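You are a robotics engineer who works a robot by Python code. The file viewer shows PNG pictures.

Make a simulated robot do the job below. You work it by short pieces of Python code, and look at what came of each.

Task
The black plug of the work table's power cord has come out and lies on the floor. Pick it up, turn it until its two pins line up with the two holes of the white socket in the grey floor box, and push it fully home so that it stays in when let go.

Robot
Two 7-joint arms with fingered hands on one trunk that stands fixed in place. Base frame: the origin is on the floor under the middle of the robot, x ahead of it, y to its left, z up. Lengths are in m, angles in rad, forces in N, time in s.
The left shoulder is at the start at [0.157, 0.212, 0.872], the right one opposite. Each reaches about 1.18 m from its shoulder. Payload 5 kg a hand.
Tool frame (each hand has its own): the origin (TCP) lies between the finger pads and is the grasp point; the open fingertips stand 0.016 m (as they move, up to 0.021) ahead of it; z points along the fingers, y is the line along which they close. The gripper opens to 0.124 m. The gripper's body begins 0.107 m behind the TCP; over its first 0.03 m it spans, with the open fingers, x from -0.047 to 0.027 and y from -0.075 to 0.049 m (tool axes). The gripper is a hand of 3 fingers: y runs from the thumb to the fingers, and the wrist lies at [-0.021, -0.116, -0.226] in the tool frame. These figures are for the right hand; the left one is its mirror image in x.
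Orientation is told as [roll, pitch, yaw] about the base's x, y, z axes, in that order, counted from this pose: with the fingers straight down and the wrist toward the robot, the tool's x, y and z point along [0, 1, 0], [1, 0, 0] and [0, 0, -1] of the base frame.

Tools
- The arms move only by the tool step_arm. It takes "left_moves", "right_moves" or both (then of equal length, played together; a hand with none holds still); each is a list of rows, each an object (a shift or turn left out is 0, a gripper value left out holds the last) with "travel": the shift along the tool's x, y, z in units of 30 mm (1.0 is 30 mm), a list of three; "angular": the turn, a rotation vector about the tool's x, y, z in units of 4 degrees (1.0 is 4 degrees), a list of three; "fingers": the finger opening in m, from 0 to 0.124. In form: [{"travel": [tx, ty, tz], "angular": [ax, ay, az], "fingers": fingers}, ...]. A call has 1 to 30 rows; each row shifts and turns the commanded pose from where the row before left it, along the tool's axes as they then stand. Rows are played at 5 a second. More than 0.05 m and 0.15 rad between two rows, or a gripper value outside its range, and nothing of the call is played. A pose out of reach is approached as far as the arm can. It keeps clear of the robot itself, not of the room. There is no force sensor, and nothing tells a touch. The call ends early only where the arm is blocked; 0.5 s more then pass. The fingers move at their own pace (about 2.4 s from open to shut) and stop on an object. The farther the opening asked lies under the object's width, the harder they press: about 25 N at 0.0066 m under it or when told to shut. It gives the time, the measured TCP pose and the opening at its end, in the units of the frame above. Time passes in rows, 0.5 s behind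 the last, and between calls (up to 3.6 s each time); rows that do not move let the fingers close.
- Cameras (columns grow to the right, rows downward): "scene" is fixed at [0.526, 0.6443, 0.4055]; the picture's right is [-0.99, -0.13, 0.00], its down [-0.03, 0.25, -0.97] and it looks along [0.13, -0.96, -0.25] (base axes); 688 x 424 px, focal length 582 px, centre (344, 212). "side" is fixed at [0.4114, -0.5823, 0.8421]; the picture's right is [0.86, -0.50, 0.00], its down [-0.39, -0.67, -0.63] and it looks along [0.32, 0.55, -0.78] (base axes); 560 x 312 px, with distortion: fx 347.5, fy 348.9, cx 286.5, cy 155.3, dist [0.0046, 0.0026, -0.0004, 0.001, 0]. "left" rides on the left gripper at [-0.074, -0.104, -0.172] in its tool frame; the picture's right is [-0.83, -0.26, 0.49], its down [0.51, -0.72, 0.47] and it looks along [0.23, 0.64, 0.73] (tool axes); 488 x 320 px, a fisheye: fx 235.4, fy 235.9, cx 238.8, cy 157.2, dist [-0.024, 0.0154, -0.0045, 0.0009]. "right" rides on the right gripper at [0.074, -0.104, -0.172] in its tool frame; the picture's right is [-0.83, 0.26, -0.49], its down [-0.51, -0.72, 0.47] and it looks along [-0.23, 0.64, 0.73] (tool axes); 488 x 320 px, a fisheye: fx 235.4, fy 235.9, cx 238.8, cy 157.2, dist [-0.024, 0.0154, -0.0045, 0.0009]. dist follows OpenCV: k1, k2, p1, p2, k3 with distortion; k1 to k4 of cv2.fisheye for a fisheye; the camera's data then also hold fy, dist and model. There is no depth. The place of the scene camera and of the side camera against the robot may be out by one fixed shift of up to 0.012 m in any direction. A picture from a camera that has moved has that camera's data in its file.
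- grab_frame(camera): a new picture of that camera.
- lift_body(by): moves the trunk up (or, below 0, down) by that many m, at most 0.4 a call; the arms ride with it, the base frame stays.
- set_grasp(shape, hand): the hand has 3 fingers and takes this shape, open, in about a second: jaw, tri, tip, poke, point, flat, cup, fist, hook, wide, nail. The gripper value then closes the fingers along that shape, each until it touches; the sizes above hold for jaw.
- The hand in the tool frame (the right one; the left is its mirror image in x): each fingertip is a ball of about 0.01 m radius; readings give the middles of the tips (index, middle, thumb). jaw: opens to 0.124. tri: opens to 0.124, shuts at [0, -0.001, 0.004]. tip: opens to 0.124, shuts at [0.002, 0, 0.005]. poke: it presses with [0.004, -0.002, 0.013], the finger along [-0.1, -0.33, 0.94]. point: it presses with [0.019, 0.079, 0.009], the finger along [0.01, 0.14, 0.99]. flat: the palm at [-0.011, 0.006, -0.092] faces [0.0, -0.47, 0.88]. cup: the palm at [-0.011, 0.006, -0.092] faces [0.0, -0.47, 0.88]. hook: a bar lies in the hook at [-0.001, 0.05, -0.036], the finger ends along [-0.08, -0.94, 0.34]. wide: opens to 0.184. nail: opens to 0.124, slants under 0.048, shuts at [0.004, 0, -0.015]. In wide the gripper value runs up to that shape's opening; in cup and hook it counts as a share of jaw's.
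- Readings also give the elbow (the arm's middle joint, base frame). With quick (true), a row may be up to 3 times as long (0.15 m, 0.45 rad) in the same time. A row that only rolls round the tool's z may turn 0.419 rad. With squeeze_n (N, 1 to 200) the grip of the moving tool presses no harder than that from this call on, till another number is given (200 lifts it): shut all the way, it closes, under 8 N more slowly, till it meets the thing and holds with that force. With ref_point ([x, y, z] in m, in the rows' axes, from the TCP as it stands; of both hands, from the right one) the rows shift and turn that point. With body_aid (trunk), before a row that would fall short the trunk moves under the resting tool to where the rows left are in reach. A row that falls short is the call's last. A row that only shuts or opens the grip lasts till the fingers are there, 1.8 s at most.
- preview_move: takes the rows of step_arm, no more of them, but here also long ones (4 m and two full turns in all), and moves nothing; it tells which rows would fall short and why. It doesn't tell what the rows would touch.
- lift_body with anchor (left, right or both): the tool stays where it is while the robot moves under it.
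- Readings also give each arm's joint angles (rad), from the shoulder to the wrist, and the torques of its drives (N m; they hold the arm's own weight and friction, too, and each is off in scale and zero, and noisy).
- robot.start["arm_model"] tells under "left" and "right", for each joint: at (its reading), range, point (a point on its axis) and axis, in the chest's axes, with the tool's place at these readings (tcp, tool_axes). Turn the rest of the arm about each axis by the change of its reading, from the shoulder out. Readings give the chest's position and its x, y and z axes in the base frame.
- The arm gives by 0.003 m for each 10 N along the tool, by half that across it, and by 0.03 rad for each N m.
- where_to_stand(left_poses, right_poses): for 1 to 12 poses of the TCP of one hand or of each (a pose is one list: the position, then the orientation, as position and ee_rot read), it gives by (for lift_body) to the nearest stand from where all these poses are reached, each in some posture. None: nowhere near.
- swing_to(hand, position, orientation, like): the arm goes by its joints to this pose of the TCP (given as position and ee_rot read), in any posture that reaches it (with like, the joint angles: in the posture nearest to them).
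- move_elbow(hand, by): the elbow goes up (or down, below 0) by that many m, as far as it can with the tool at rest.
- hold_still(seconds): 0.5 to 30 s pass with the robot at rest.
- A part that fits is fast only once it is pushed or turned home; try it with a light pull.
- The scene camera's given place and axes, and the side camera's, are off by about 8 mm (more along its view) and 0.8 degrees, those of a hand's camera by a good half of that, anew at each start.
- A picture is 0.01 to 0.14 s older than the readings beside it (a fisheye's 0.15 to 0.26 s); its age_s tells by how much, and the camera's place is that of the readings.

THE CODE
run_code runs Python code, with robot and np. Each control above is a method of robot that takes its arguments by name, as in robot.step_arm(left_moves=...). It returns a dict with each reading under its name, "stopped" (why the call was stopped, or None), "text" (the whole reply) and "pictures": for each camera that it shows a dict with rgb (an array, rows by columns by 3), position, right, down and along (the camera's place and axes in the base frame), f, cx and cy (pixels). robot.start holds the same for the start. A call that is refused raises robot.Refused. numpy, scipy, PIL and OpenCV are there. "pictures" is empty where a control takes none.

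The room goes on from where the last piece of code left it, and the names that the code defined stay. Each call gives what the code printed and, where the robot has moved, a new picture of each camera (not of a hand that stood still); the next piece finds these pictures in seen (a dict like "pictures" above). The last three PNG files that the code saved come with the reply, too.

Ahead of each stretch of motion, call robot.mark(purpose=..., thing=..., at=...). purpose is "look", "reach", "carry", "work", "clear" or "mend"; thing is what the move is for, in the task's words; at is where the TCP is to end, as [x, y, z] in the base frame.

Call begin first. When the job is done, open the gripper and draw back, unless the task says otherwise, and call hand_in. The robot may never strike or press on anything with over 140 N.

Request:
begin()

```text
The code runs in /workdir/runs/start0.
t: 0.0
left_position: [0.7676, 0.1786, 0.3172]
left_ee_rot: [0.0, 0.0, 0.0]
left_width: 0.1235
left_shape: jaw
left_fingertips: [[-0.0091, 0.0707, 0.0042], [0.0156, 0.071, 0.0058], [0.0006, -0.0723, 0.0017]]
left_joint angles: [0.92, 0.229, -0.213, 1.901, 0.086, -1.328, 0.279]
left_joint torques: [26.06, 3.95, 6.04, 14.81, -0.18, 0.96, 0.15]
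left_elbow: [0.2427, 0.3126, 0.4074]
right_position: [0.3874, -0.3294, 0.2247]
right_ee_rot: [0.0, 0.0, 0.0]
right_width: 0.1235
right_shape: jaw
right_fingertips: [[0.0086, 0.0711, 0.0037], [-0.0158, 0.0717, 0.0054], [0.0, -0.0721, 0.0025]]
right_joint angles: [-0.042, 0.319, 0.182, 2.258, 0.291, -0.778, 0.094]
right_joint torques: [-11.02, 8.89, 5.3, 14.56, 0.05, 1.79, -0.23]
right_elbow: [-0.1607, -0.3674, 0.5482]
trunk travel left (down, up): [-0.075, 0.488]
chest position: [0.1429, 0.0004, 0.8864]
chest axes: [[0.6891, 0.0, -0.7247], [0.0, 1.0, 0.0], [0.7247, 0.0, 0.6891]]
at 0 s; pictures: scene, right, left, side
```

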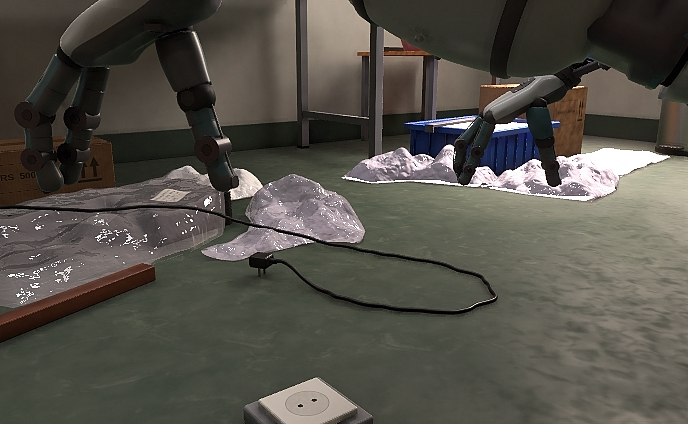

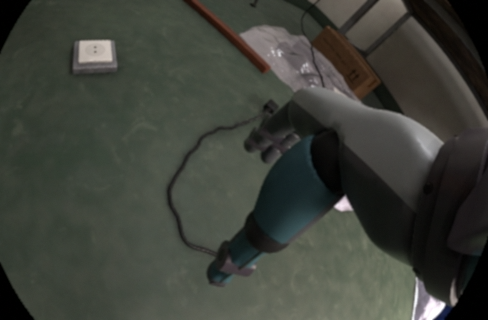

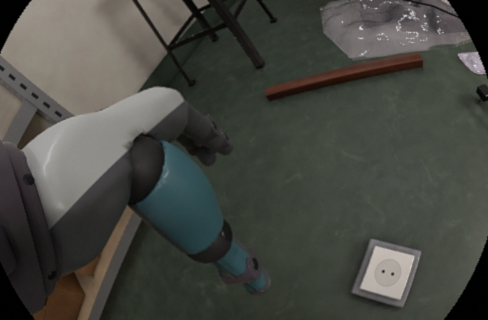

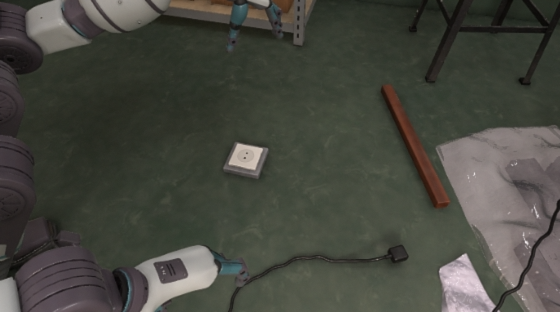

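```python
import numpy as np, cv2
from PIL import Image
S=robot.start
print({k:v for k,v in S.items() if k not in('pictures','text')})
for k,p in S['pictures'].items():
    print(k,{a:b for a,b in p.items() if a!='rgb'}, p['rgb'].shape)
def crop(p,x0,y0,x1,y1,s,name,gain=1.0):
    im=p['rgb'] if isinstance(p,dict) else p
    c=im[y0:y1,x0:x1].astype(np.float32)
    if gain!=1.0: c=255*(c/255)**(1/gain)
    c=cv2.resize(np.clip(c,0,255).astype(np.uint8),None,fx=s,fy=s,interpolation=cv2.INTER_CUBIC)
    Image.fromarray(c).save(name)
P=S['pictures']
crop(P['scene'],230,235,320,295,10,'a.png',1.6)
crop(P['scene'],235,364,385,424,7,'b.png',1.2)
crop(P['side'],360,230,430,280,12,'c.png',1.6)
```

```text
{'stopped': None, 't': 0.0, 'left_position': [0.7676, 0.1786, 0.3172], 'left_ee_rot': [0.0, 0.0, 0.0], 'left_width': 0.1235, 'left_shape': 'jaw', 'left_fingertips': [[-0.0091, 0.0707, 0.0042], [0.0156, 0.071, 0.0058], [0.0006, -0.0723, 0.0017]], 'left_joint angles': [0.92, 0.229, -0.213, 1.901, 0.086, -1.328, 0.279], 'left_joint torques': [26.06, 3.95, 6.04, 14.81, -0.18, 0.96, 0.15], 'left_elbow': [0.2427, 0.3126, 0.4074], 'right_position': [0.3874, -0.3294, 0.2247], 'right_ee_rot': [0.0, 0.0, 0.0], 'right_width': 0.1235, 'right_shape': 'jaw', 'right_fingertips': [[0.0086, 0.0711, 0.0037], [-0.0158, 0.0717, 0.0054], [0.0, -0.0721, 0.0025]], 'right_joint angles': [-0.042, 0.319, 0.182, 2.258, 0.291, -0.778, 0.094], 'right_joint torques': [-11.02, 8.89, 5.3, 14.56, 0.05, 1.79, -0.23], 'right_elbow': [-0.1607, -0.3674, 0.5482], 'trunk travel left (down, up)': [-0.075, 0.488], 'chest position': [0.1429, 0.0004, 0.8864], 'chest axes': [[0.6891, 0.0, -0.7247], [0.0, 1.0, 0.0], [0.7247, 0.0, 0.6891]], 'arm_model': {'left': {'at': [0.91996, 0.22881, -0.2131, 1.90101, 0.08517, -1.32837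, 0.28013], 'range': [[-1.15192, 2.96706], [-0.40143, 2.56563], [-2.56563, 2.56563], [0.03491, 2.51327], [-2.86234, 2.86234], [-2.00713, 2.00713], [-3.00197, 3.00197]], 'point': [[0.02, 0.1279, 0.0], [0.02, 0.2117, 0.0], [0.1312, 0.2443, -0.0847], [0.4133, 0.3129, -0.2554], [0.4957, 0.2802, -0.1396], [0.5993, 0.1997, 0.1305], [0.654, 0.1996, 0.1242]], 'axis': [[0.0, -1.0, 0.0], [0.6058, 0.0, 0.7956], [-0.7748, -0.2269, 0.59], [0.0483, -0.9519, -0.3026], [-0.345, 0.2684, -0.8994], [-0.0316, -0.961, -0.2747], [-0.9935, 0.0, 0.1141]], 'slides': [False, False, False, False, False, False, False], 'tcp': [0.8425, 0.1783, 0.059], 'tool_axes': [[0.0, 1.0, 0.0], [0.689, -0.0001, 0.7247], [0.7247, 0.0, -0.689]]}, 'right': {'at': [-0.04171, 0.31905, 0.18117, 2.25776, 0.29164, -0.77911, 0.09495], 'range': [[-1.15192, 2.96706], [-0.40143, 2.56563], [-2.56563, 2.56563], [0.03491, 2.51327], [-2.86234, 2.86234], [-2.00713, 2.00713], [-3.00197, 3.00197]], 'point': [[0.02, -0.128, 0.0], [0.02, -0.2117, 0.0], [0.0143, -0.2568, -0.1362], [0.0364, -0.368, -0.4533], [0.1689, -0.3712, -0.3926], [0.4052, -0.3511, -0.2083], [0.4598, -0.3512, -0.2146]], 'axis': [[0.0, -1.0, 0.0], [-0.9991, 0.0, 0.0418], [-0.0397, -0.3137, -0.9487], [-0.1672, -0.934, 0.3159], [0.7868, 0.0667, 0.6135], [0.0107, -0.9955, 0.0944], [0.9934, -0.0002, -0.1143]], 'slides': [False, False, False, False, False, False, False], 'tcp': [0.6484, -0.3299, -0.2799], 'tool_axes': [[0.0001, 1.0, -0.0003], [0.6892, 0.0001, 0.7246], [0.7246, -0.0003, -0.6892]]}}}
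scene {'position': array([0.526 , 0.6443, 0.4055]), 'right': array([-0.9914, -0.1311,  0.    ]), 'down': array([-0.0327,  0.247 , -0.9685]), 'along': array([ 0.1269, -0.9601, -0.2491]), 'f': 582.5, 'cx': 344.0, 'cy': 212.0, 'age_s': 0.109} (424, 688, 3)
right {'position': array([ 0.2823, -0.2567,  0.3943]), 'right': array([ 0.2611, -0.8292,  0.4942]), 'down': array([-0.7228, -0.5074, -0.4693]), 'along': array([ 0.6399, -0.2347, -0.7318]), 'f': 235.4, 'cx': 238.8, 'cy': 157.2, 'fy': 235.9, 'dist': array([-0.024 ,  0.0154, -0.0045,  0.0009]), 'model': 'fisheye', 'age_s': 0.213} (320, 488, 3)
left {'position': array([0.6624, 0.1048, 0.4878]), 'right': array([-0.2621, -0.8304, -0.4917]), 'down': array([-0.7217,  0.5069, -0.4713]), 'along': array([ 0.6407,  0.2314, -0.7321]), 'f': 235.4, 'cx': 238.8, 'cy': 157.2, 'fy': 235.9, 'dist': array([-0.024 ,  0.0154, -0.0045,  0.0009]), 'model': 'fisheye', 'age_s': 0.184} (320, 488, 3)
side {'position': array([ 0.4114, -0.5823,  0.8421]), 'right': array([ 0.8645, -0.5027,  0.    ]), 'down': array([-0.3897, -0.6701, -0.6318]), 'along': array([ 0.3176,  0.5462, -0.7751]), 'f': 347.5, 'cx': 286.5, 'cy': 155.3, 'fy': 348.9, 'dist': array([ 0.0046,  0.0026, -0.0004,  0.001 ,  0.    ]), 'model': 'radial', 'age_s': 0.112} (312, 560, 3)
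at 0 s; pictures: a.png, b.png, c.png
```

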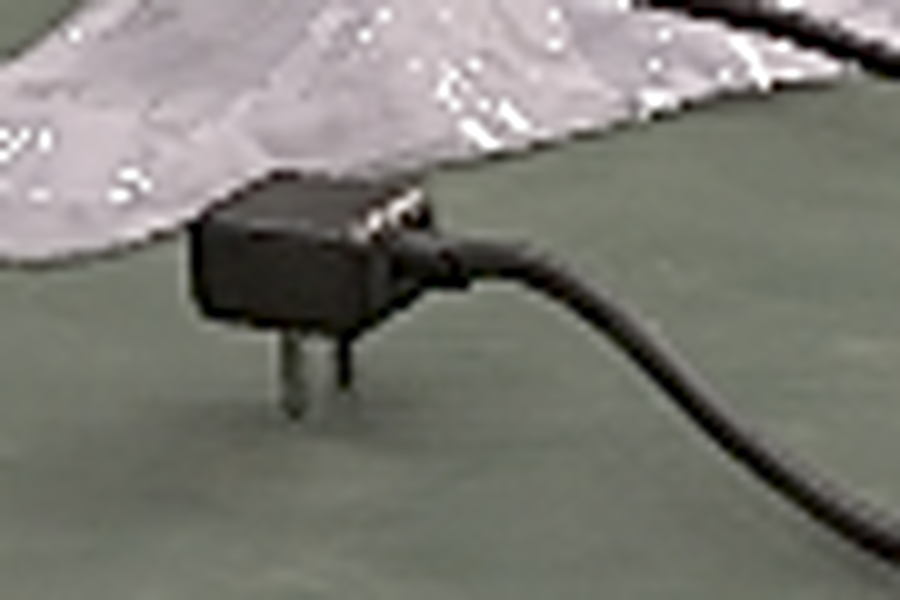

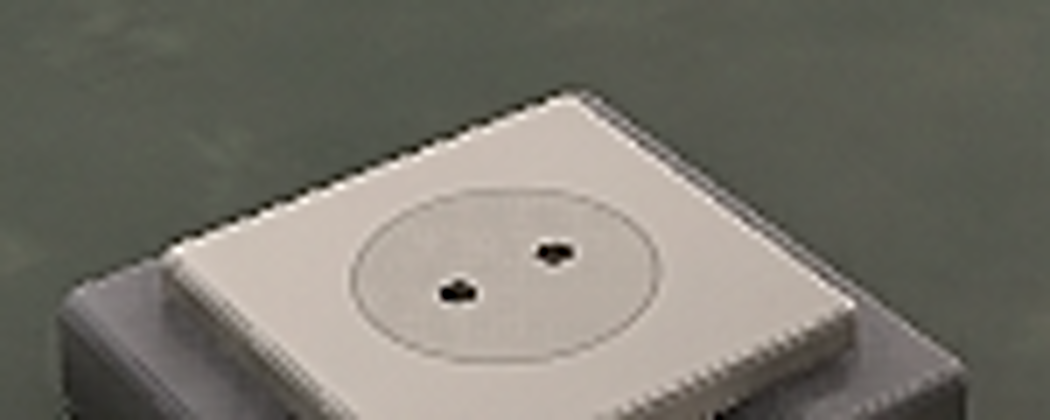

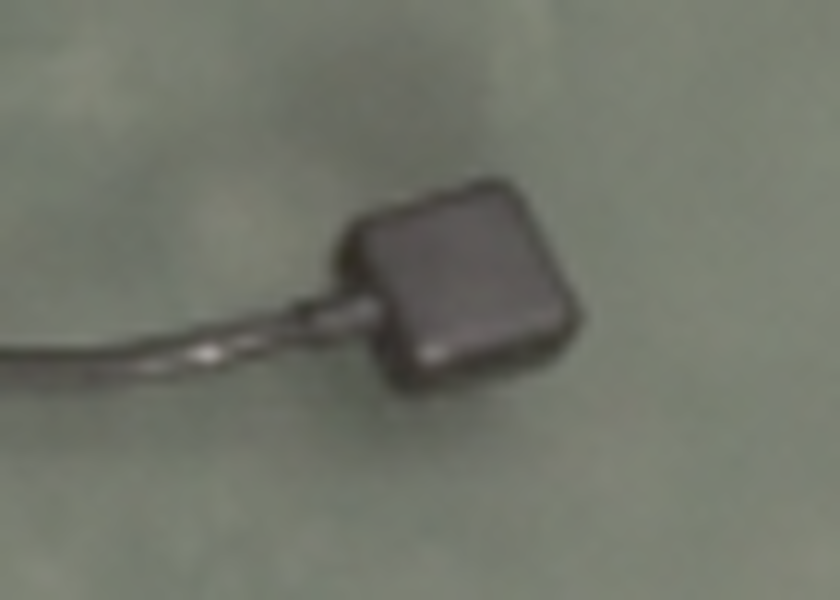

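```python
from scipy.spatial.transform import Rotation as Rot
from scipy.optimize import least_squares
np.set_printoptions(precision=4,suppress=True,linewidth=160)
def camR(p): 
    M=np.array([p['right'],p['down'],p['along']],float)
    u,s,vt=np.linalg.svd(M); return u@vt
def KD(p):
    return np.array([[p['f'],0,p['cx']],[0,p.get('fy',p['f']),p['cy']],[0,0,1.]])
def ray(p,uv):
    uv=np.array(uv,float).reshape(-1,1,2); K=KD(p); m=p.get('model')
    if m=='fisheye': n=cv2.fisheye.undistortPoints(uv,K,np.array(p['dist'],float))
    elif m=='radial': n=cv2.undistortPoints(uv,K,np.array(p['dist'],float))
    else: n=cv2.undistortPoints(uv,K,None)
    n=n.reshape(-1,2); d=np.c_[n,np.ones(len(n))]@camR(p); d/=np.linalg.norm(d,axis=1)[:,None]
    return d
def proj(p,X):
    X=np.array(X,float).reshape(-1,3); c=(X-p['position'])@camR(p).T; K=KD(p); m=p.get('model')
    if m=='fisheye':
        r=np.hypot(c[:,0],c[:,1]); th=np.arctan2(r,c[:,2]); k=p['dist']
        td=th*(1+k[0]*th**2+k[1]*th**4+k[2]*th**6+k[3]*th**8)
        return np.c_[K[0,0]*td*c[:,0]/r+K[0,2],K[1,1]*td*c[:,1]/r+K[1,2]]
    d=np.array(p['dist'],float) if m=='radial' else np.zeros(5)
    return cv2.projectPoints(c,np.zeros(3),np.zeros(3),K,d)[0].reshape(-1,2)
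def onz(p,uv,z):
    d=ray(p,uv); o=np.array(p['position']); return o+d*((z-o[2])/d[:,2])[:,None]
def tri(obs):
    A=np.zeros((3,3));b=np.zeros(3)
    for p,uv in obs:
        d=ray(p,uv)[0]; M=np.eye(3)-np.outer(d,d); A+=M;b+=M@p['position']
    X=np.linalg.solve(A,b)
    return X,[ (proj(p,X)[0]-uv).round(1) for p,uv in obs]
def cp(x0,y0,s,u,v): return np.array([x0+(u+.5)/s-.5,y0+(v+.5)/s-.5])
crop(P['side'],215,132,280,187,14,'a.png',1.2)
crop(P['left'],345,230,430,315,10,'b.png',1.2)
crop(P['right'],62,30,128,82,14,'c.png',1.2)
print(onz(P['scene'],[cp(230,235,10,293,415),cp(230,235,10,346,390)],0))
print(tri([(P['scene'],cp(230,235,10,310,205)),(P['side'],cp(360,230,12,465,270))]))
print(tri([(P['scene'],cp(235,364,7,505,272)),(P['side'],(245.3,156)),(P['left'],(387.5,272.5)),(P['right'],(95,50))]))
```

```text
[[ 0.8319 -0.3977  0.    ]
 [ 0.8253 -0.4126 -0.    ]]
(array([ 0.8282, -0.4128,  0.0367]), [array([1.5, 0.8]), array([ 1., -1.])])
(array([0.6479, 0.0564, 0.023 ]), [array([-0.5,  0.5]), array([ 2.9, -1.6]), array([ 3.5, -0.6]), array([-4.1,  1.2])])
at 0 s; pictures: a.png, b.png, c.png
```

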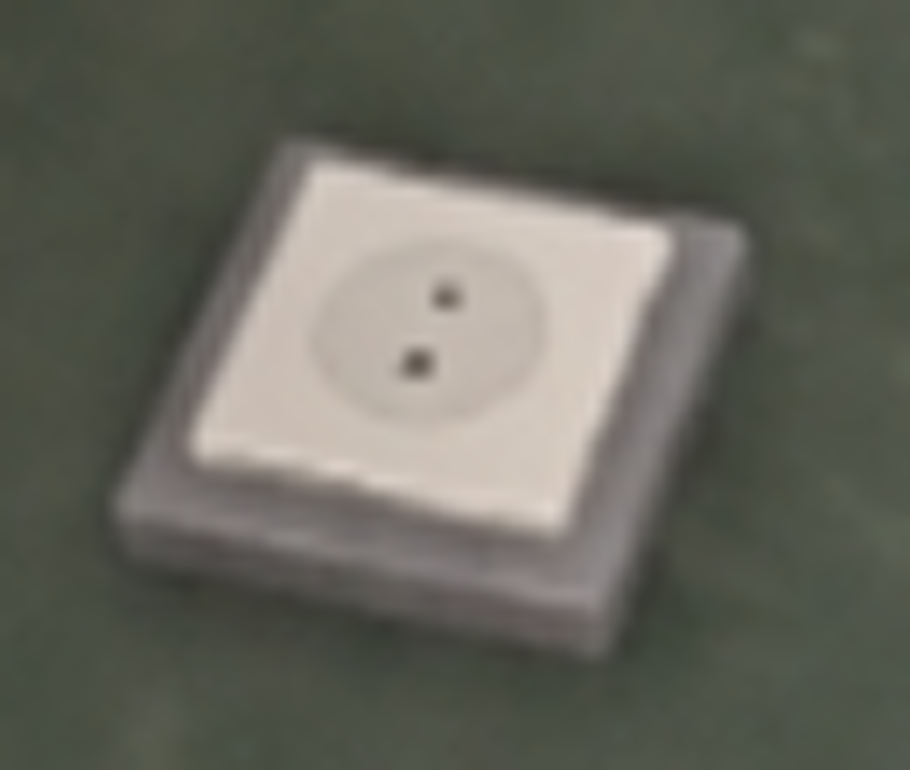

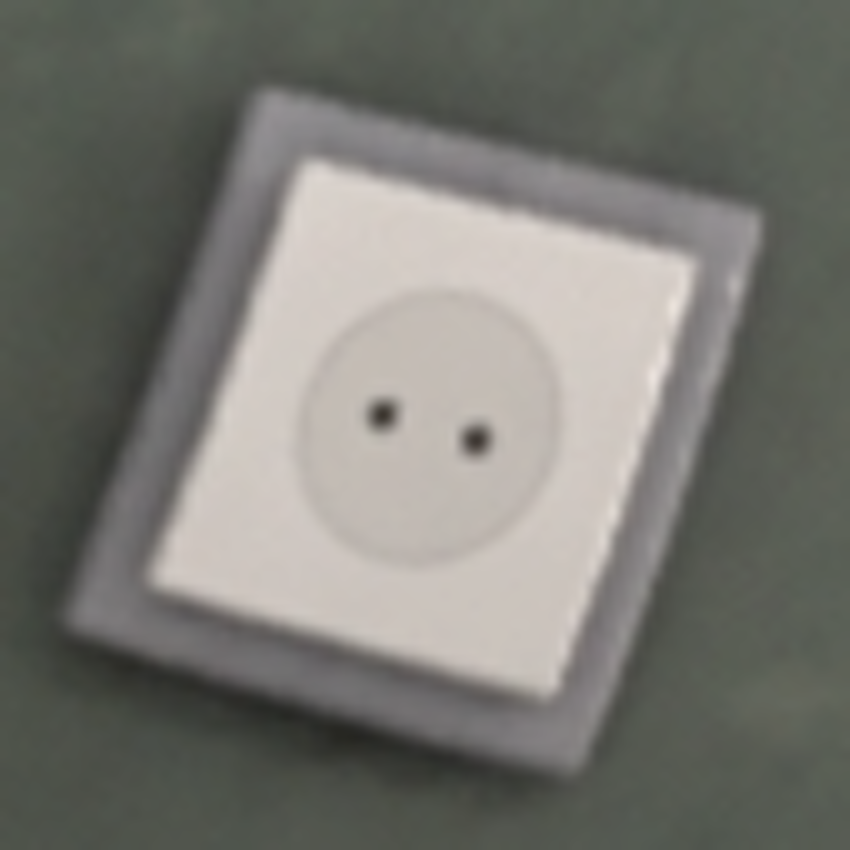

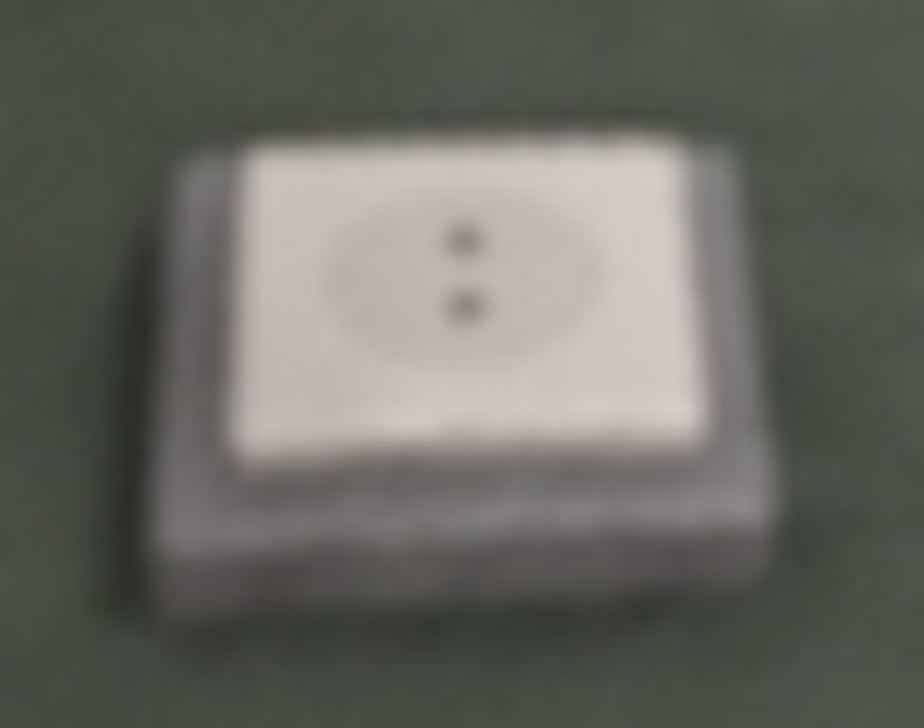

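```python
obs={}
obs['scene']=dict(h=[cp(235,364,7,458,292),cp(235,364,7,555,252)],c=[cp(235,364,7,165,255),cp(235,364,7,572,92),cp(235,364,7,858,305)])
obs['side']=dict(h=[cp(215,132,14,446,296),cp(215,132,14,416,363)],c=[cp(215,132,14,*q) for q in [(315,160),(675,232),(562,535),(188,457)]])
obs['left']=dict(h=[cp(345,230,10,382,414),cp(345,230,10,476,440)],c=[cp(345,230,10,*q) for q in [(303,155),(700,260),(553,700),(147,587)]])
obs['right']=dict(h=[cp(62,30,14,463,240),cp(62,30,14,466,306)],c=[cp(62,30,14,*q) for q in [(243,147),(685,138),(708,444),(230,465)]])
for k in obs:
  for z in (0.03,0.04):
    h=onz(P[k],obs[k]['h'],z); c=onz(P[k],obs[k]['c'],z); d=h[0]-h[1]
    print(k,z,h.mean(0),np.linalg.norm(d).round(4),np.degrees(np.arctan2(d[1],d[0])).round(1), [ (np.linalg.norm(e).round(4),np.degrees(np.arctan2(e[1],e[0])).round(1)) for e in np.diff(c,axis=0)])
pc=[cp(360,230,12,*q) for q in [(352,222),(505,178),(580,312),(422,362)]]
c=onz(P['side'],pc,0.039);print(c,c.mean(0),[ (np.linalg.norm(e).round(4),np.degrees(np.arctan2(e[1],e[0])).round(1)) for e in np.diff(np.r_[c,c[:1]],axis=0)])
print(onz(P['side'],[(385,257),(360,260),(330,259),(300,257),(270,268),(240,285),(230,310)],0.003))
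print(onz(P['scene'],[(290,268),(310,285),(340,298),(400,309),(460,312),(495,298),(480,276),(430,261),(380,252),(330,243)],0.003))
crop(P['scene'],0,150,520,424,2,'a.png',1.5)
crop(P['right'],230,80,310,160,10,'b.png',1.7)
crop(P['side'],0,0,560,312,2,'c.png',1.5)
```

```text
scene 0.03 [0.645  0.0661 0.03  ] 0.019 44.9 [(np.float64(0.0822), np.float64(-134.0)), (np.float64(0.0817), np.float64(134.3))]
scene 0.04 [0.6418 0.0815 0.04  ] 0.0185 44.9 [(np.float64(0.08), np.float64(-134.0)), (np.float64(0.0795), np.float64(134.3))]
side 0.03 [0.6372 0.0532 0.03  ] 0.0192 44.5 [(np.float64(0.0834), np.float64(-44.7)), (np.float64(0.0849), np.float64(-133.8)), (np.float64(0.0827), np.float64(135.5))]
side 0.04 [0.6344 0.0454 0.04  ] 0.019 44.5 [(np.float64(0.0824), np.float64(-44.7)), (np.float64(0.0838), np.float64(-133.8)), (np.float64(0.0817), np.float64(135.5))]
left 0.03 [0.6511 0.0632 0.03  ] 0.0192 44.2 [(np.float64(0.0824), np.float64(-136.1)), (np.float64(0.0822), np.float64(134.8)), (np.float64(0.0823), np.float64(45.1))]
left 0.04 [0.6514 0.0641 0.04  ] 0.0188 44.2 [(np.float64(0.0806), np.float64(-136.1)), (np.float64(0.0804), np.float64(134.8)), (np.float64(0.0805), np.float64(45.1))]
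right 0.03 [0.6533 0.0494 0.03  ] 0.019 45.7 [(np.float64(0.0834), np.float64(-45.6)), (np.float64(0.0884), np.float64(-136.1)), (np.float64(0.0814), np.float64(134.3))]
right 0.04 [0.6431 0.0409 0.04  ] 0.0184 45.7 [(np.float64(0.0811), np.float64(-45.6)), (np.float64(0.086), np.float64(-136.1)), (np.float64(0.0792), np.float64(134.3))]
[[ 0.8103 -0.3946  0.039 ]
 [ 0.8438 -0.403   0.039 ]
 [ 0.8372 -0.4323  0.039 ]
 [ 0.8028 -0.4243  0.039 ]] [ 0.8235 -0.4135  0.039 ] [(np.float64(0.0345), np.float64(-14.1)), (np.float64(0.03), np.float64(-102.7)), (np.float64(0.0353), np.float64(167.0)), (np.float64(0.0307), np.float64(75.8))]
[[ 0.804  -0.3996  0.003 ]
 [ 0.7448 -0.3743  0.003 ]
 [ 0.6815 -0.3346  0.003 ]
 [ 0.6192 -0.2924  0.003 ]
 [ 0.5405 -0.2792  0.003 ]
 [ 0.4587 -0.2795  0.003 ]
 [ 0.4147 -0.3191  0.003 ]]
[[ 0.7797 -0.4427  0.003 ]
 [ 0.7223 -0.3568  0.003 ]
 [ 0.6583 -0.3029  0.003 ]
 [ 0.5517 -0.2694  0.003 ]
 [ 0.4523 -0.2702  0.003 ]
 [ 0.3875 -0.3387  0.003 ]
 [ 0.4036 -0.4466  0.003 ]
 [ 0.499  -0.5229  0.003 ]
 [ 0.6069 -0.5688  0.003 ]
 [ 0.7255 -0.6192  0.003 ]]
at 0 s; pictures: a.png, b.png, c.png
```

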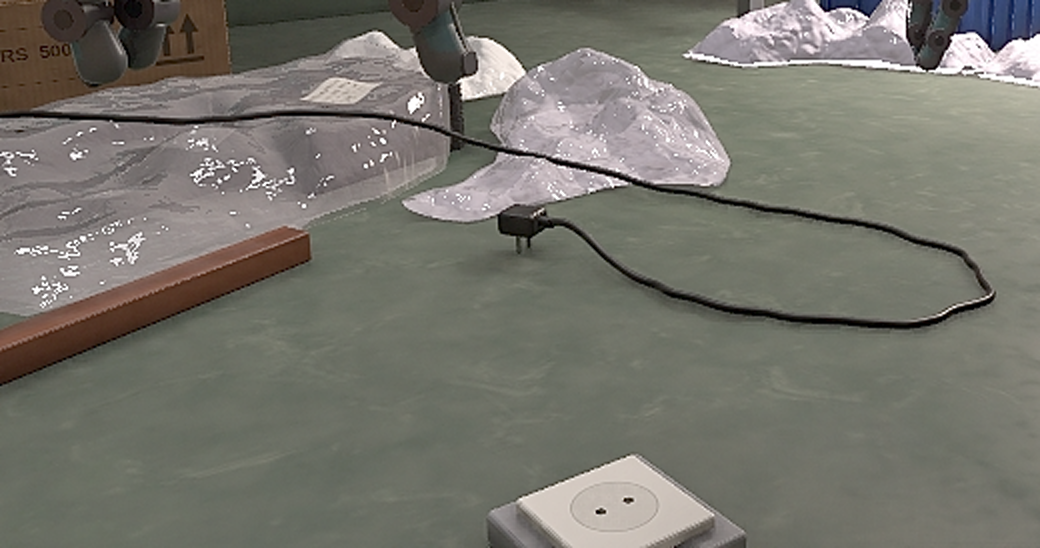

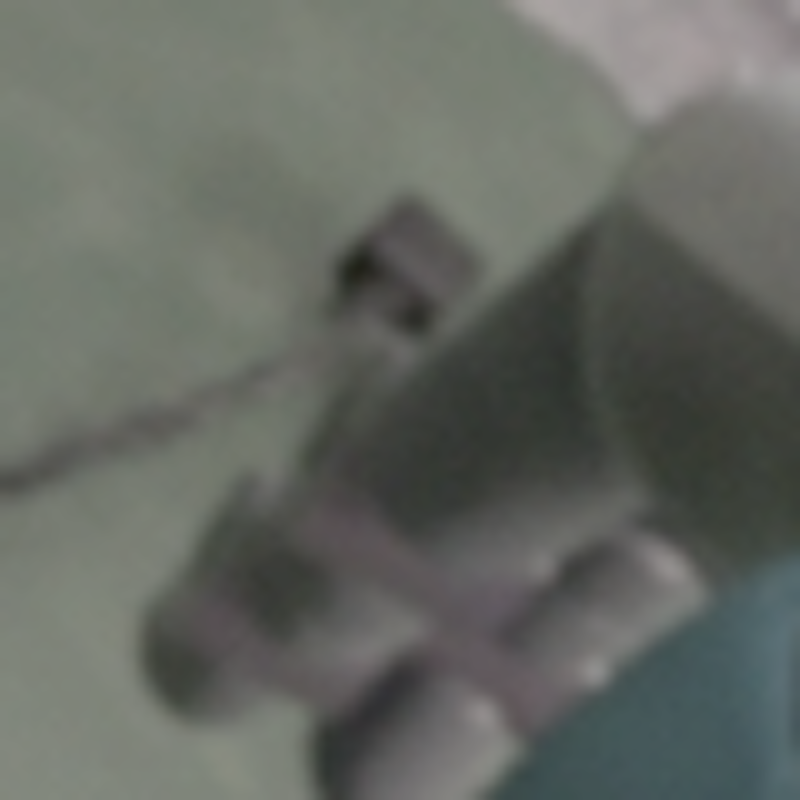

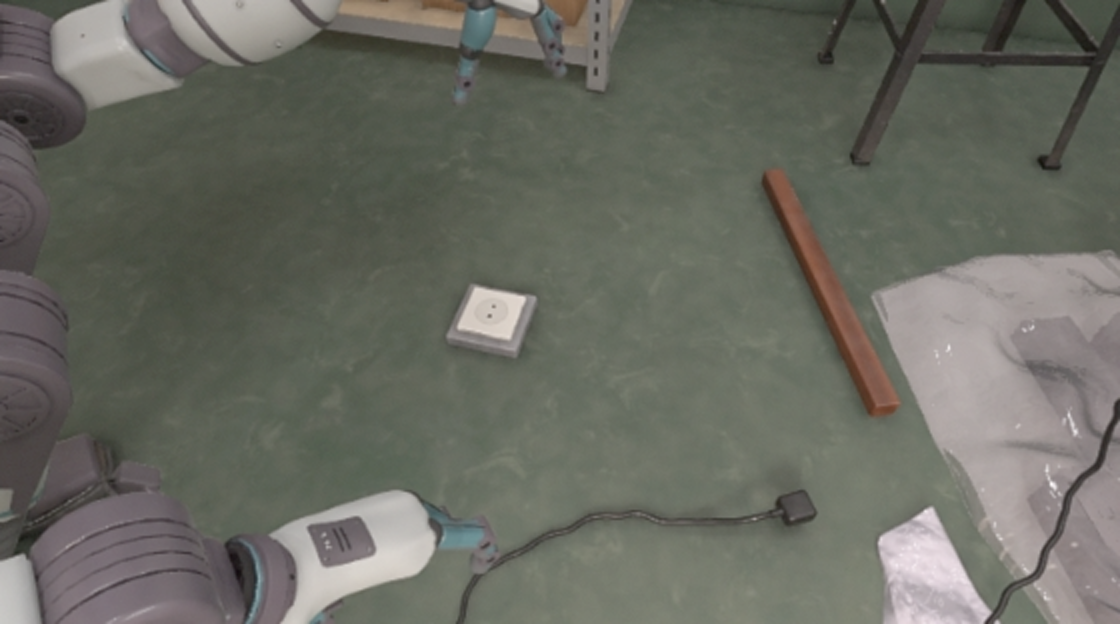

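```python
R0=np.array([[0,1,0],[1,0,0],[0,0,-1.]]).T
def Rof(rpy): return Rot.from_euler('xyz',rpy).as_matrix()@R0
def rpyof(R): return Rot.from_matrix(R@R0.T).as_euler('xyz')
def rows_from(poses,p0,Rs,fingers=None):
    rows=[];p=np.array(p0,float);R=Rs
    for i,(q,Q) in enumerate(poses):
        r=dict(travel=list(map(float,R.T@(np.array(q)-p)/0.03)),angular=list(map(float,Rot.from_matrix(R.T@Q).as_rotvec()/np.radians(4))))
        if fingers is not None: r['fingers']=float(fingers[i] if np.ndim(fingers) else fingers)
        rows.append(r);p=np.array(q,float);R=Q
    return rows
d=np.radians
for yaw1,yaw2 in[(76,45),(-104,-135)]:
    print(robot.where_to_stand(right_poses=[[0.826,-0.412,0.035,0,0,d(yaw1)],[0.826,-0.412,0.12,0,0,d(yaw1)],[0.647,0.057,0.12,0,0,d(yaw2)],[0.647,0.057,0.04,0,0,d(yaw2)]])['text'])
p0=np.array(S['right_position'])
poses=[([0.6,-0.37,0.2],Rof([0,0,d(40)])),([0.826,-0.412,0.12],Rof([0,0,d(76)])),([0.826,-0.412,0.035],Rof([0,0,d(76)])),([0.826,-0.412,0.12],Rof([0,0,d(76)])),([0.647,0.057,0.12],Rof([0,0,d(45)])),([0.647,0.057,0.04],Rof([0,0,d(45)]))]
print(robot.preview_move(right_moves=rows_from(poses,p0,R0))['text'])
```

```text
by: None
by: None
right hand would fall short: row 3, 4 (row 3: the arm is stretched; short by 0.052 m and 0.0 rad; another posture of the arm reaches the last pose; with body_aid the robot looks for a place from which the rows are in reach)
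right fingertips at the last pose, as now bent (base frame): [[0.69, 0.113, 0.035], [0.709, 0.096, 0.034], [0.596, 0.006, 0.037]]
at 0 s; pictures: scene, side
```

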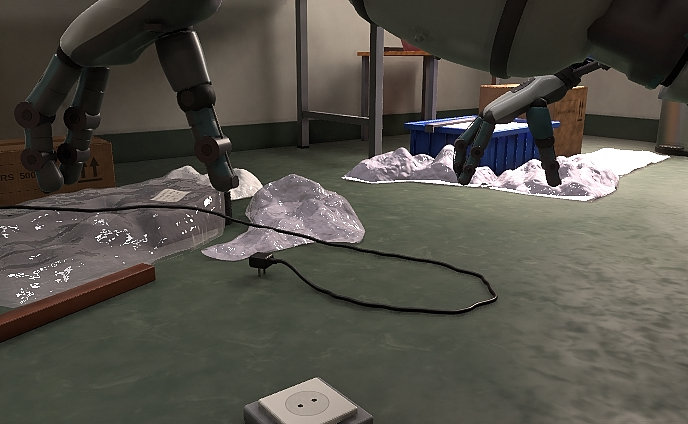

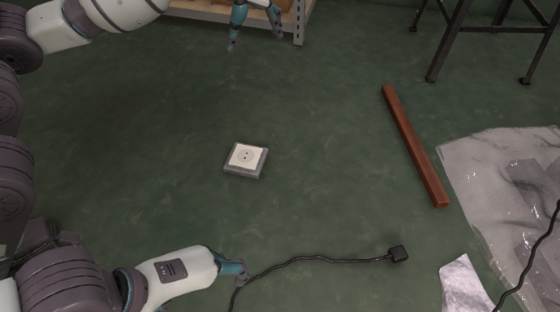

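```python
def tilt(yaw,ty=0,tx=0): return Rof([0,0,d(yaw)])@Rot.from_rotvec([0,d(ty),0]).as_matrix()@Rot.from_rotvec([d(tx),0,0]).as_matrix()
G=np.array([0.826,-0.412,0.035])
for yaw in (76,-104,-14):
  for ty in (0,5,-5,10,-10,15,-15,20,-20):
    R=tilt(yaw,ty); w=G+R@[-0.021,-0.116,-0.226]
    if w[0]>G[0]+0.03: continue
    print(yaw,ty,w.round(3),np.linalg.norm(w-[0.157,-0.212,0.872]).round(3),robot.where_to_stand(right_poses=[[*map(float,G),*map(float,rpyof(R))]])['text'])
for yaw in (45,-135):
    print(yaw,robot.where_to_stand(right_poses=[[0.647,0.057,0.04,0,0,d(yaw)]])['text'])
```

```text
76 0 [ 0.818 -0.53   0.261] 0.955 by: None
76 5 [ 0.837 -0.534  0.258] 0.971 by: None
76 -5 [ 0.799 -0.525  0.262] 0.939 by: None
76 -10 [ 0.78  -0.52   0.261] 0.925 by: None
76 -15 [ 0.761 -0.515  0.259] 0.913 by: None
76 -20 [ 0.742 -0.511  0.255] 0.902 by: None
-104 0 [ 0.834 -0.294  0.261] 0.915 by: None
-104 5 [ 0.815 -0.29   0.258] 0.903 by: None
-104 -5 [ 0.853 -0.299  0.262] 0.93 by: None
-104 10 [ 0.796 -0.285  0.254] 0.892 by: None
-104 15 [ 0.778 -0.28   0.248] 0.883 by: None
-104 20 [ 0.76  -0.276  0.24 ] 0.876 by: 0.0
-14 0 [ 0.708 -0.404  0.261] 0.845 by: 0.0
-14 5 [ 0.704 -0.423  0.258] 0.849 by: 0.0
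-14 -5 [ 0.713 -0.385  0.262] 0.843 by: 0.0
-14 10 [ 0.699 -0.442  0.254] 0.854 by: 0.0
-14 -10 [ 0.718 -0.366  0.261] 0.843 by: 0.0
-14 15 [ 0.694 -0.46   0.248] 0.86 by: 0.0
-14 -15 [ 0.723 -0.347  0.259] 0.845 by: 0.0
-14 20 [ 0.69  -0.478  0.24 ] 0.868 by: 0.0
-14 -20 [ 0.727 -0.328  0.255] 0.849 by: 0.0
45 by: 0.0
-135 by: None
at 0 s; pictures: scene, side
```

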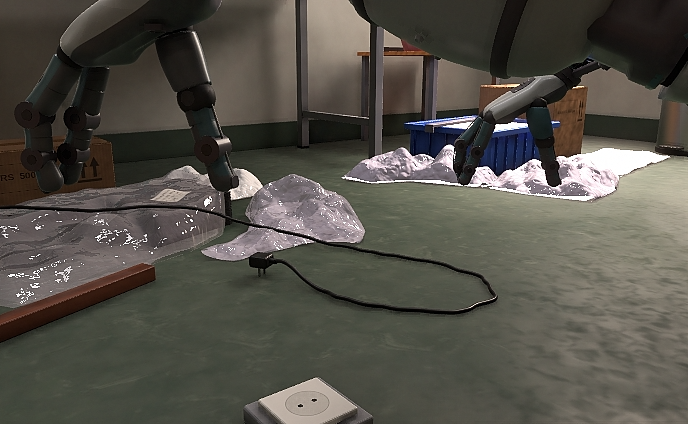

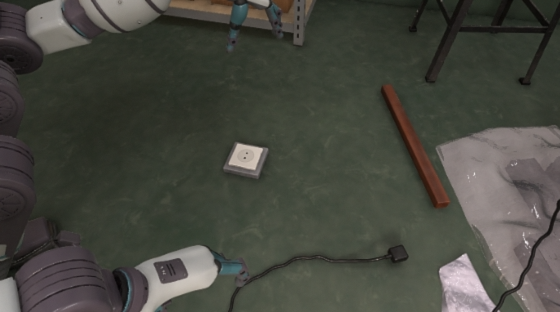

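```python
for yaw,ty,tx in [(76,0,0),(76,-10,0),(76,-15,0),(76,-20,0),(76,-25,0),(76,-30,0),(76,-15,-10),(76,-15,10),(76,0,-15),(76,0,15),(-104,0,0),(-104,10,0),(-14,0,0)]:
    R=tilt(yaw,ty,tx); w=G+R@[-0.021,-0.116,-0.226]
    poses=[([0.6,-0.37,0.2],tilt(yaw/2,ty/2,tx/2)),(G+[0,0,0.085],R),(G,R)]
    print(yaw,ty,tx,np.linalg.norm(w-[0.157,-0.212,0.872]).round(3),robot.preview_move(right_moves=rows_from(poses,p0,R0))['text'].split('\n')[0])
```

```text
76 0 0 0.955 right hand would fall short: row 3 (row 3: the arm is stretched; short by 0.052 m and 0.0 rad; the last pose is in reach with the trunk moved by -0.05 m; with body_aid the robot looks for a place from which the rows are in reach)
76 -10 0 0.925 right hand would fall short: row 3 (row 3: the arm is stretched; short by 0.005 m and 0.0 rad; the last pose is in reach with the trunk moved by -0.05 m; with body_aid the robot looks for a place from which the rows are in reach)
76 -15 0 0.913 every row is in reach
76 -20 0 0.902 every row is in reach
76 -25 0 0.892 every row is in reach
76 -30 0 0.885 every row is in reach
76 -15 -10 0.939 right hand would fall short: row 3 (row 3: the arm is stretched; short by 0.025 m and 0.0 rad; the last pose is in reach with the trunk moved by -0.05 m; with body_aid the robot looks for a place from which the rows are in reach)
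76 -15 10 0.893 every row is in reach
76 0 -15 0.989 right hand would fall short: row 2, 3 (row 2: the arm is stretched; short by 0.011 m and 0.035 rad; no clear posture reaches the last pose from here; with body_aid the robot looks for a place from which the rows are in reach)
76 0 15 0.933 right hand would fall short: row 3 (row 3: the arm is stretched; short by 0.017 m and 0.0 rad; the last pose is in reach with the trunk moved by -0.05 m; with body_aid the robot looks for a place from which the rows are in reach)
-104 0 0 0.915 every row is in reach
-104 10 0 0.892 every row is in reach
-14 0 0 0.845 every row is in reach
at 0 s; pictures: scene, side
```

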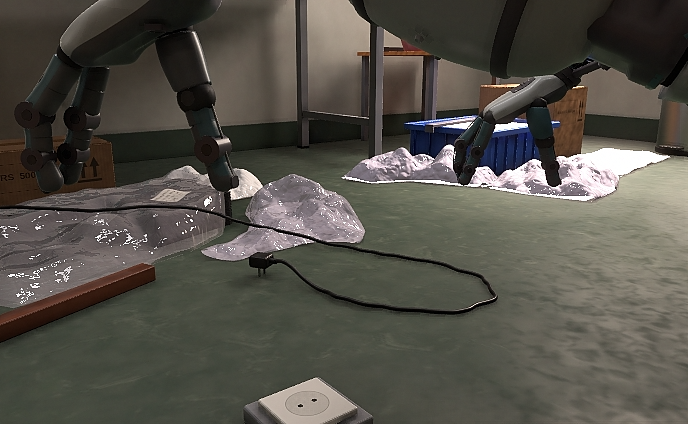

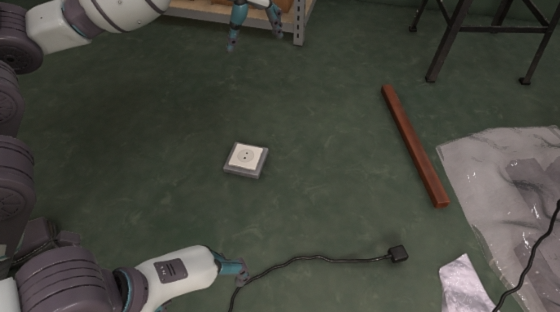

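```python
robot.mark(purpose="reach",thing="black plug",at=[0.826,-0.412,0.10])
r=robot.lift_body(by=-0.07)
print(r['text'])
p0=np.array(r['right_position']); Rs=Rof(r['right_ee_rot'])
ch=np.array(r['chest position']); CA=np.array(r['chest axes'])
sh=ch+np.array([0.02,-0.2117,0])@CA; print(sh)
for yaw,ty,tx in [(76,0,0),(76,-5,0)]:
    R=tilt(yaw,ty,tx); w=G+R@[-0.021,-0.116,-0.226]
    poses=[([0.6,-0.37,0.16],tilt(yaw/2,ty/2,tx/2)),(G+[0,0,0.085],R),(G-[0,0,0.005],R),(G+[0,0,0.085],R),([0.647,0.057,0.12],tilt(45,ty)),([0.647,0.057,0.04],tilt(45,ty))]
    print(yaw,ty,tx,np.linalg.norm(w-sh).round(3),robot.preview_move(right_moves=rows_from(poses,p0,Rs))['text'])
```

```text
t: 1.5
left_position: [0.7658, 0.178, 0.247]
left_ee_rot: [0.0, 0.0, 0.0]
left_width: 0.1235
left_shape: jaw
left_fingertips: [[-0.0091, 0.0707, 0.0042], [0.0156, 0.071, 0.0058], [0.0006, -0.0723, 0.0017]]
left_joint angles: [0.892, 0.178, -0.169, 1.915, 0.056, -1.307, 0.225]
left_joint torques: [24.36, 1.86, 4.63, 15.1, -0.16, 1.02, 0.13]
left_elbow: [0.2348, 0.29, 0.3465]
right_position: [0.3869, -0.3302, 0.1537]
right_ee_rot: [0.0, 0.0, 0.0]
right_width: 0.1239
right_shape: jaw
right_fingertips: [[0.0086, 0.0711, 0.0037], [-0.0158, 0.0717, 0.0054], [0.0, -0.0721, 0.0025]]
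right_joint angles: [-0.056, 0.367, 0.148, 2.236, 0.246, -0.717, 0.175]
right_joint torques: [-11.55, 8.63, 4.9, 13.74, 0.04, 1.83, -0.28]
right_elbow: [-0.1516, -0.3885, 0.5063]
trunk travel left (down, up): [-0.005, 0.558]
chest position: [0.1577, 0.0003, 0.8298]
chest axes: [[0.6742, 0.0, -0.7385], [0.0, 1.0, 0.0001], [0.7385, 0.0, 0.6742]]
[ 0.1712 -0.2114  0.815 ]
76 0 0 0.909 every row is in reach
right fingertips at the last pose, as now bent (base frame): [[0.691, 0.114, 0.036], [0.709, 0.097, 0.035], [0.596, 0.006, 0.038]]
76 -5 0 0.894 every row is in reach
right fingertips at the last pose, as now bent (base frame): [[0.691, 0.114, 0.035], [0.71, 0.097, 0.036], [0.596, 0.006, 0.038]]
at 1 s; pictures: scene, right, left, side
```

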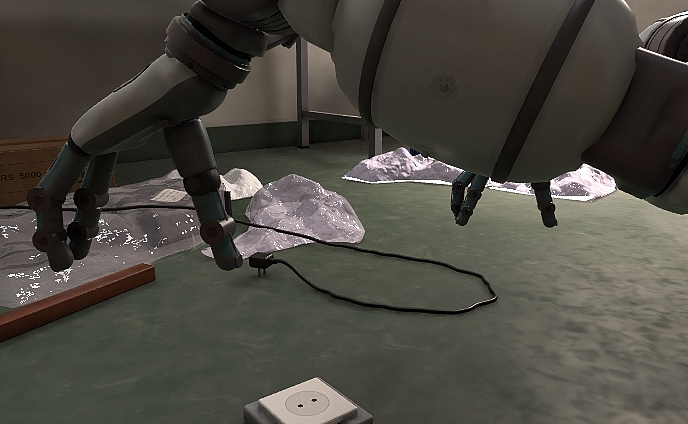

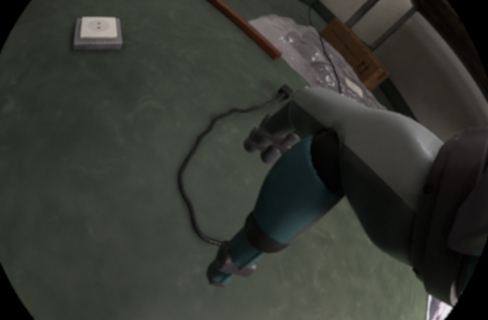

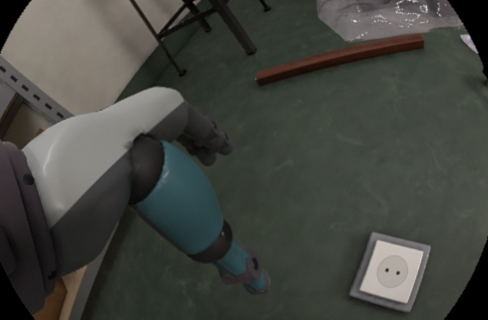

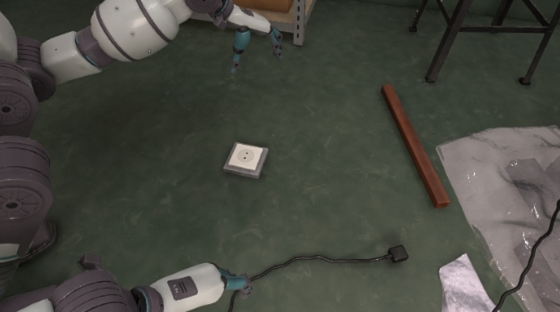

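```python
import copy
from scipy.spatial.transform import Slerp
FR=[]
def snap(r,tag,cams=('scene','side','right','left')):
    f=dict(tag=tag,r={k:v for k,v in r.items() if k not in('pictures','text')},pics={})
    for c in cams: f['pics'][c]=robot.grab_frame(camera=c)['pictures'][c]
    FR.append(f); return f
FR.append(dict(tag='start',r={k:v for k,v in S.items() if k not in('pictures','text')},pics=P))
f1=snap(r,'low')
CMD=[p0.copy(),Rs.copy()]
def sm(n):
    t=np.arange(1,n+1)/n; return t*t*(3-2*t)
def bez(pts,s):
    pts=[np.array(q,float) for q in pts]
    while len(pts)>1: pts=[a*(1-s)+b*s for a,b in zip(pts[:-1],pts[1:])]
    return pts[0]
def path(ctrl,R1,n,ease=True):
    sl=Slerp([0,1],Rot.from_matrix([CMD[1],R1])); ss=sm(n) if ease else np.arange(1,n+1)/n
    return [(bez([CMD[0]]+list(ctrl),s),sl(min(s,1)).as_matrix()) for s in ss]
def show(r):
    print({k:r[k] for k in ('t','stopped','right_position','right_ee_rot','right_width','right_fingertips','right_joint angles','right_joint torques','right_elbow','chest position')})
    print('cmd',CMD[0],rpyof(CMD[1]),'err mm',((np.array(r['right_position'])-CMD[0])*1000).round(1))
def play(poses,fingers=None,**kw):
    rows=rows_from(poses,CMD[0],CMD[1],fingers)
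    r=robot.step_arm(right_moves=rows,**kw)
    CMD[0]=np.array(poses[-1][0],float);CMD[1]=poses[-1][1]
    show(r); return r
H=np.array([0.826,-0.412,0.085]); RG=tilt(76)
poses=path([[0.6,-0.37,0.17],[0.80,-0.41,0.17],H],RG,20)
st=np.linalg.norm(np.diff([CMD[0]]+[q for q,_ in poses],axis=0),axis=1); print(st.max())
fing=0.124+(0.07-0.124)*sm(20)
print(robot.preview_move(right_moves=rows_from(poses,*CMD,fing))['text'])
robot.mark(purpose="reach",thing="black plug",at=list(map(float,H)))
r=play(poses,fing)
f2=snap(r,'hover')
crop(f2['pics']['right'],170,110,310,250,7,'a.png',1.6)
crop(f2['pics']['scene'],200,200,330,295,8,'b.png',1.6)
crop(f2['pics']['side'],340,200,460,300,8,'c.png',1.6)
```

```text
0.04046354477906034
every row is in reach
right fingertips at the last pose, as now bent (base frame): [[0.834, -0.341, 0.081], [0.859, -0.346, 0.08], [0.809, -0.482, 0.083]]
{'t': 5.9, 'stopped': None, 'right_position': [0.8261, -0.4115, 0.0848], 'right_ee_rot': [-0.001, -0.003, 1.328], 'right_width': 0.0711, 'right_fingertips': [[0.0079, 0.0449, 0.005], [-0.0151, 0.0448, 0.0057], [0.0006, -0.046, 0.0043]], 'right_joint angles': [1.405, 0.583, -0.538, 0.761, 1.499, -1.21, -1.693], 'right_joint torques': [34.04, 19.57, 8.22, 8.98, 1.14, 0.18, -0.17], 'right_elbow': [0.4188, -0.4607, 0.4868], 'chest position': [0.1577, 0.0003, 0.8301]}
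cmd [ 0.826 -0.412  0.085] [0.     0.     1.3265] err mm [ 0.1  0.5 -0.2]
at 6 s; pictures: scene, right, side, a.png, b.png, c.png
```

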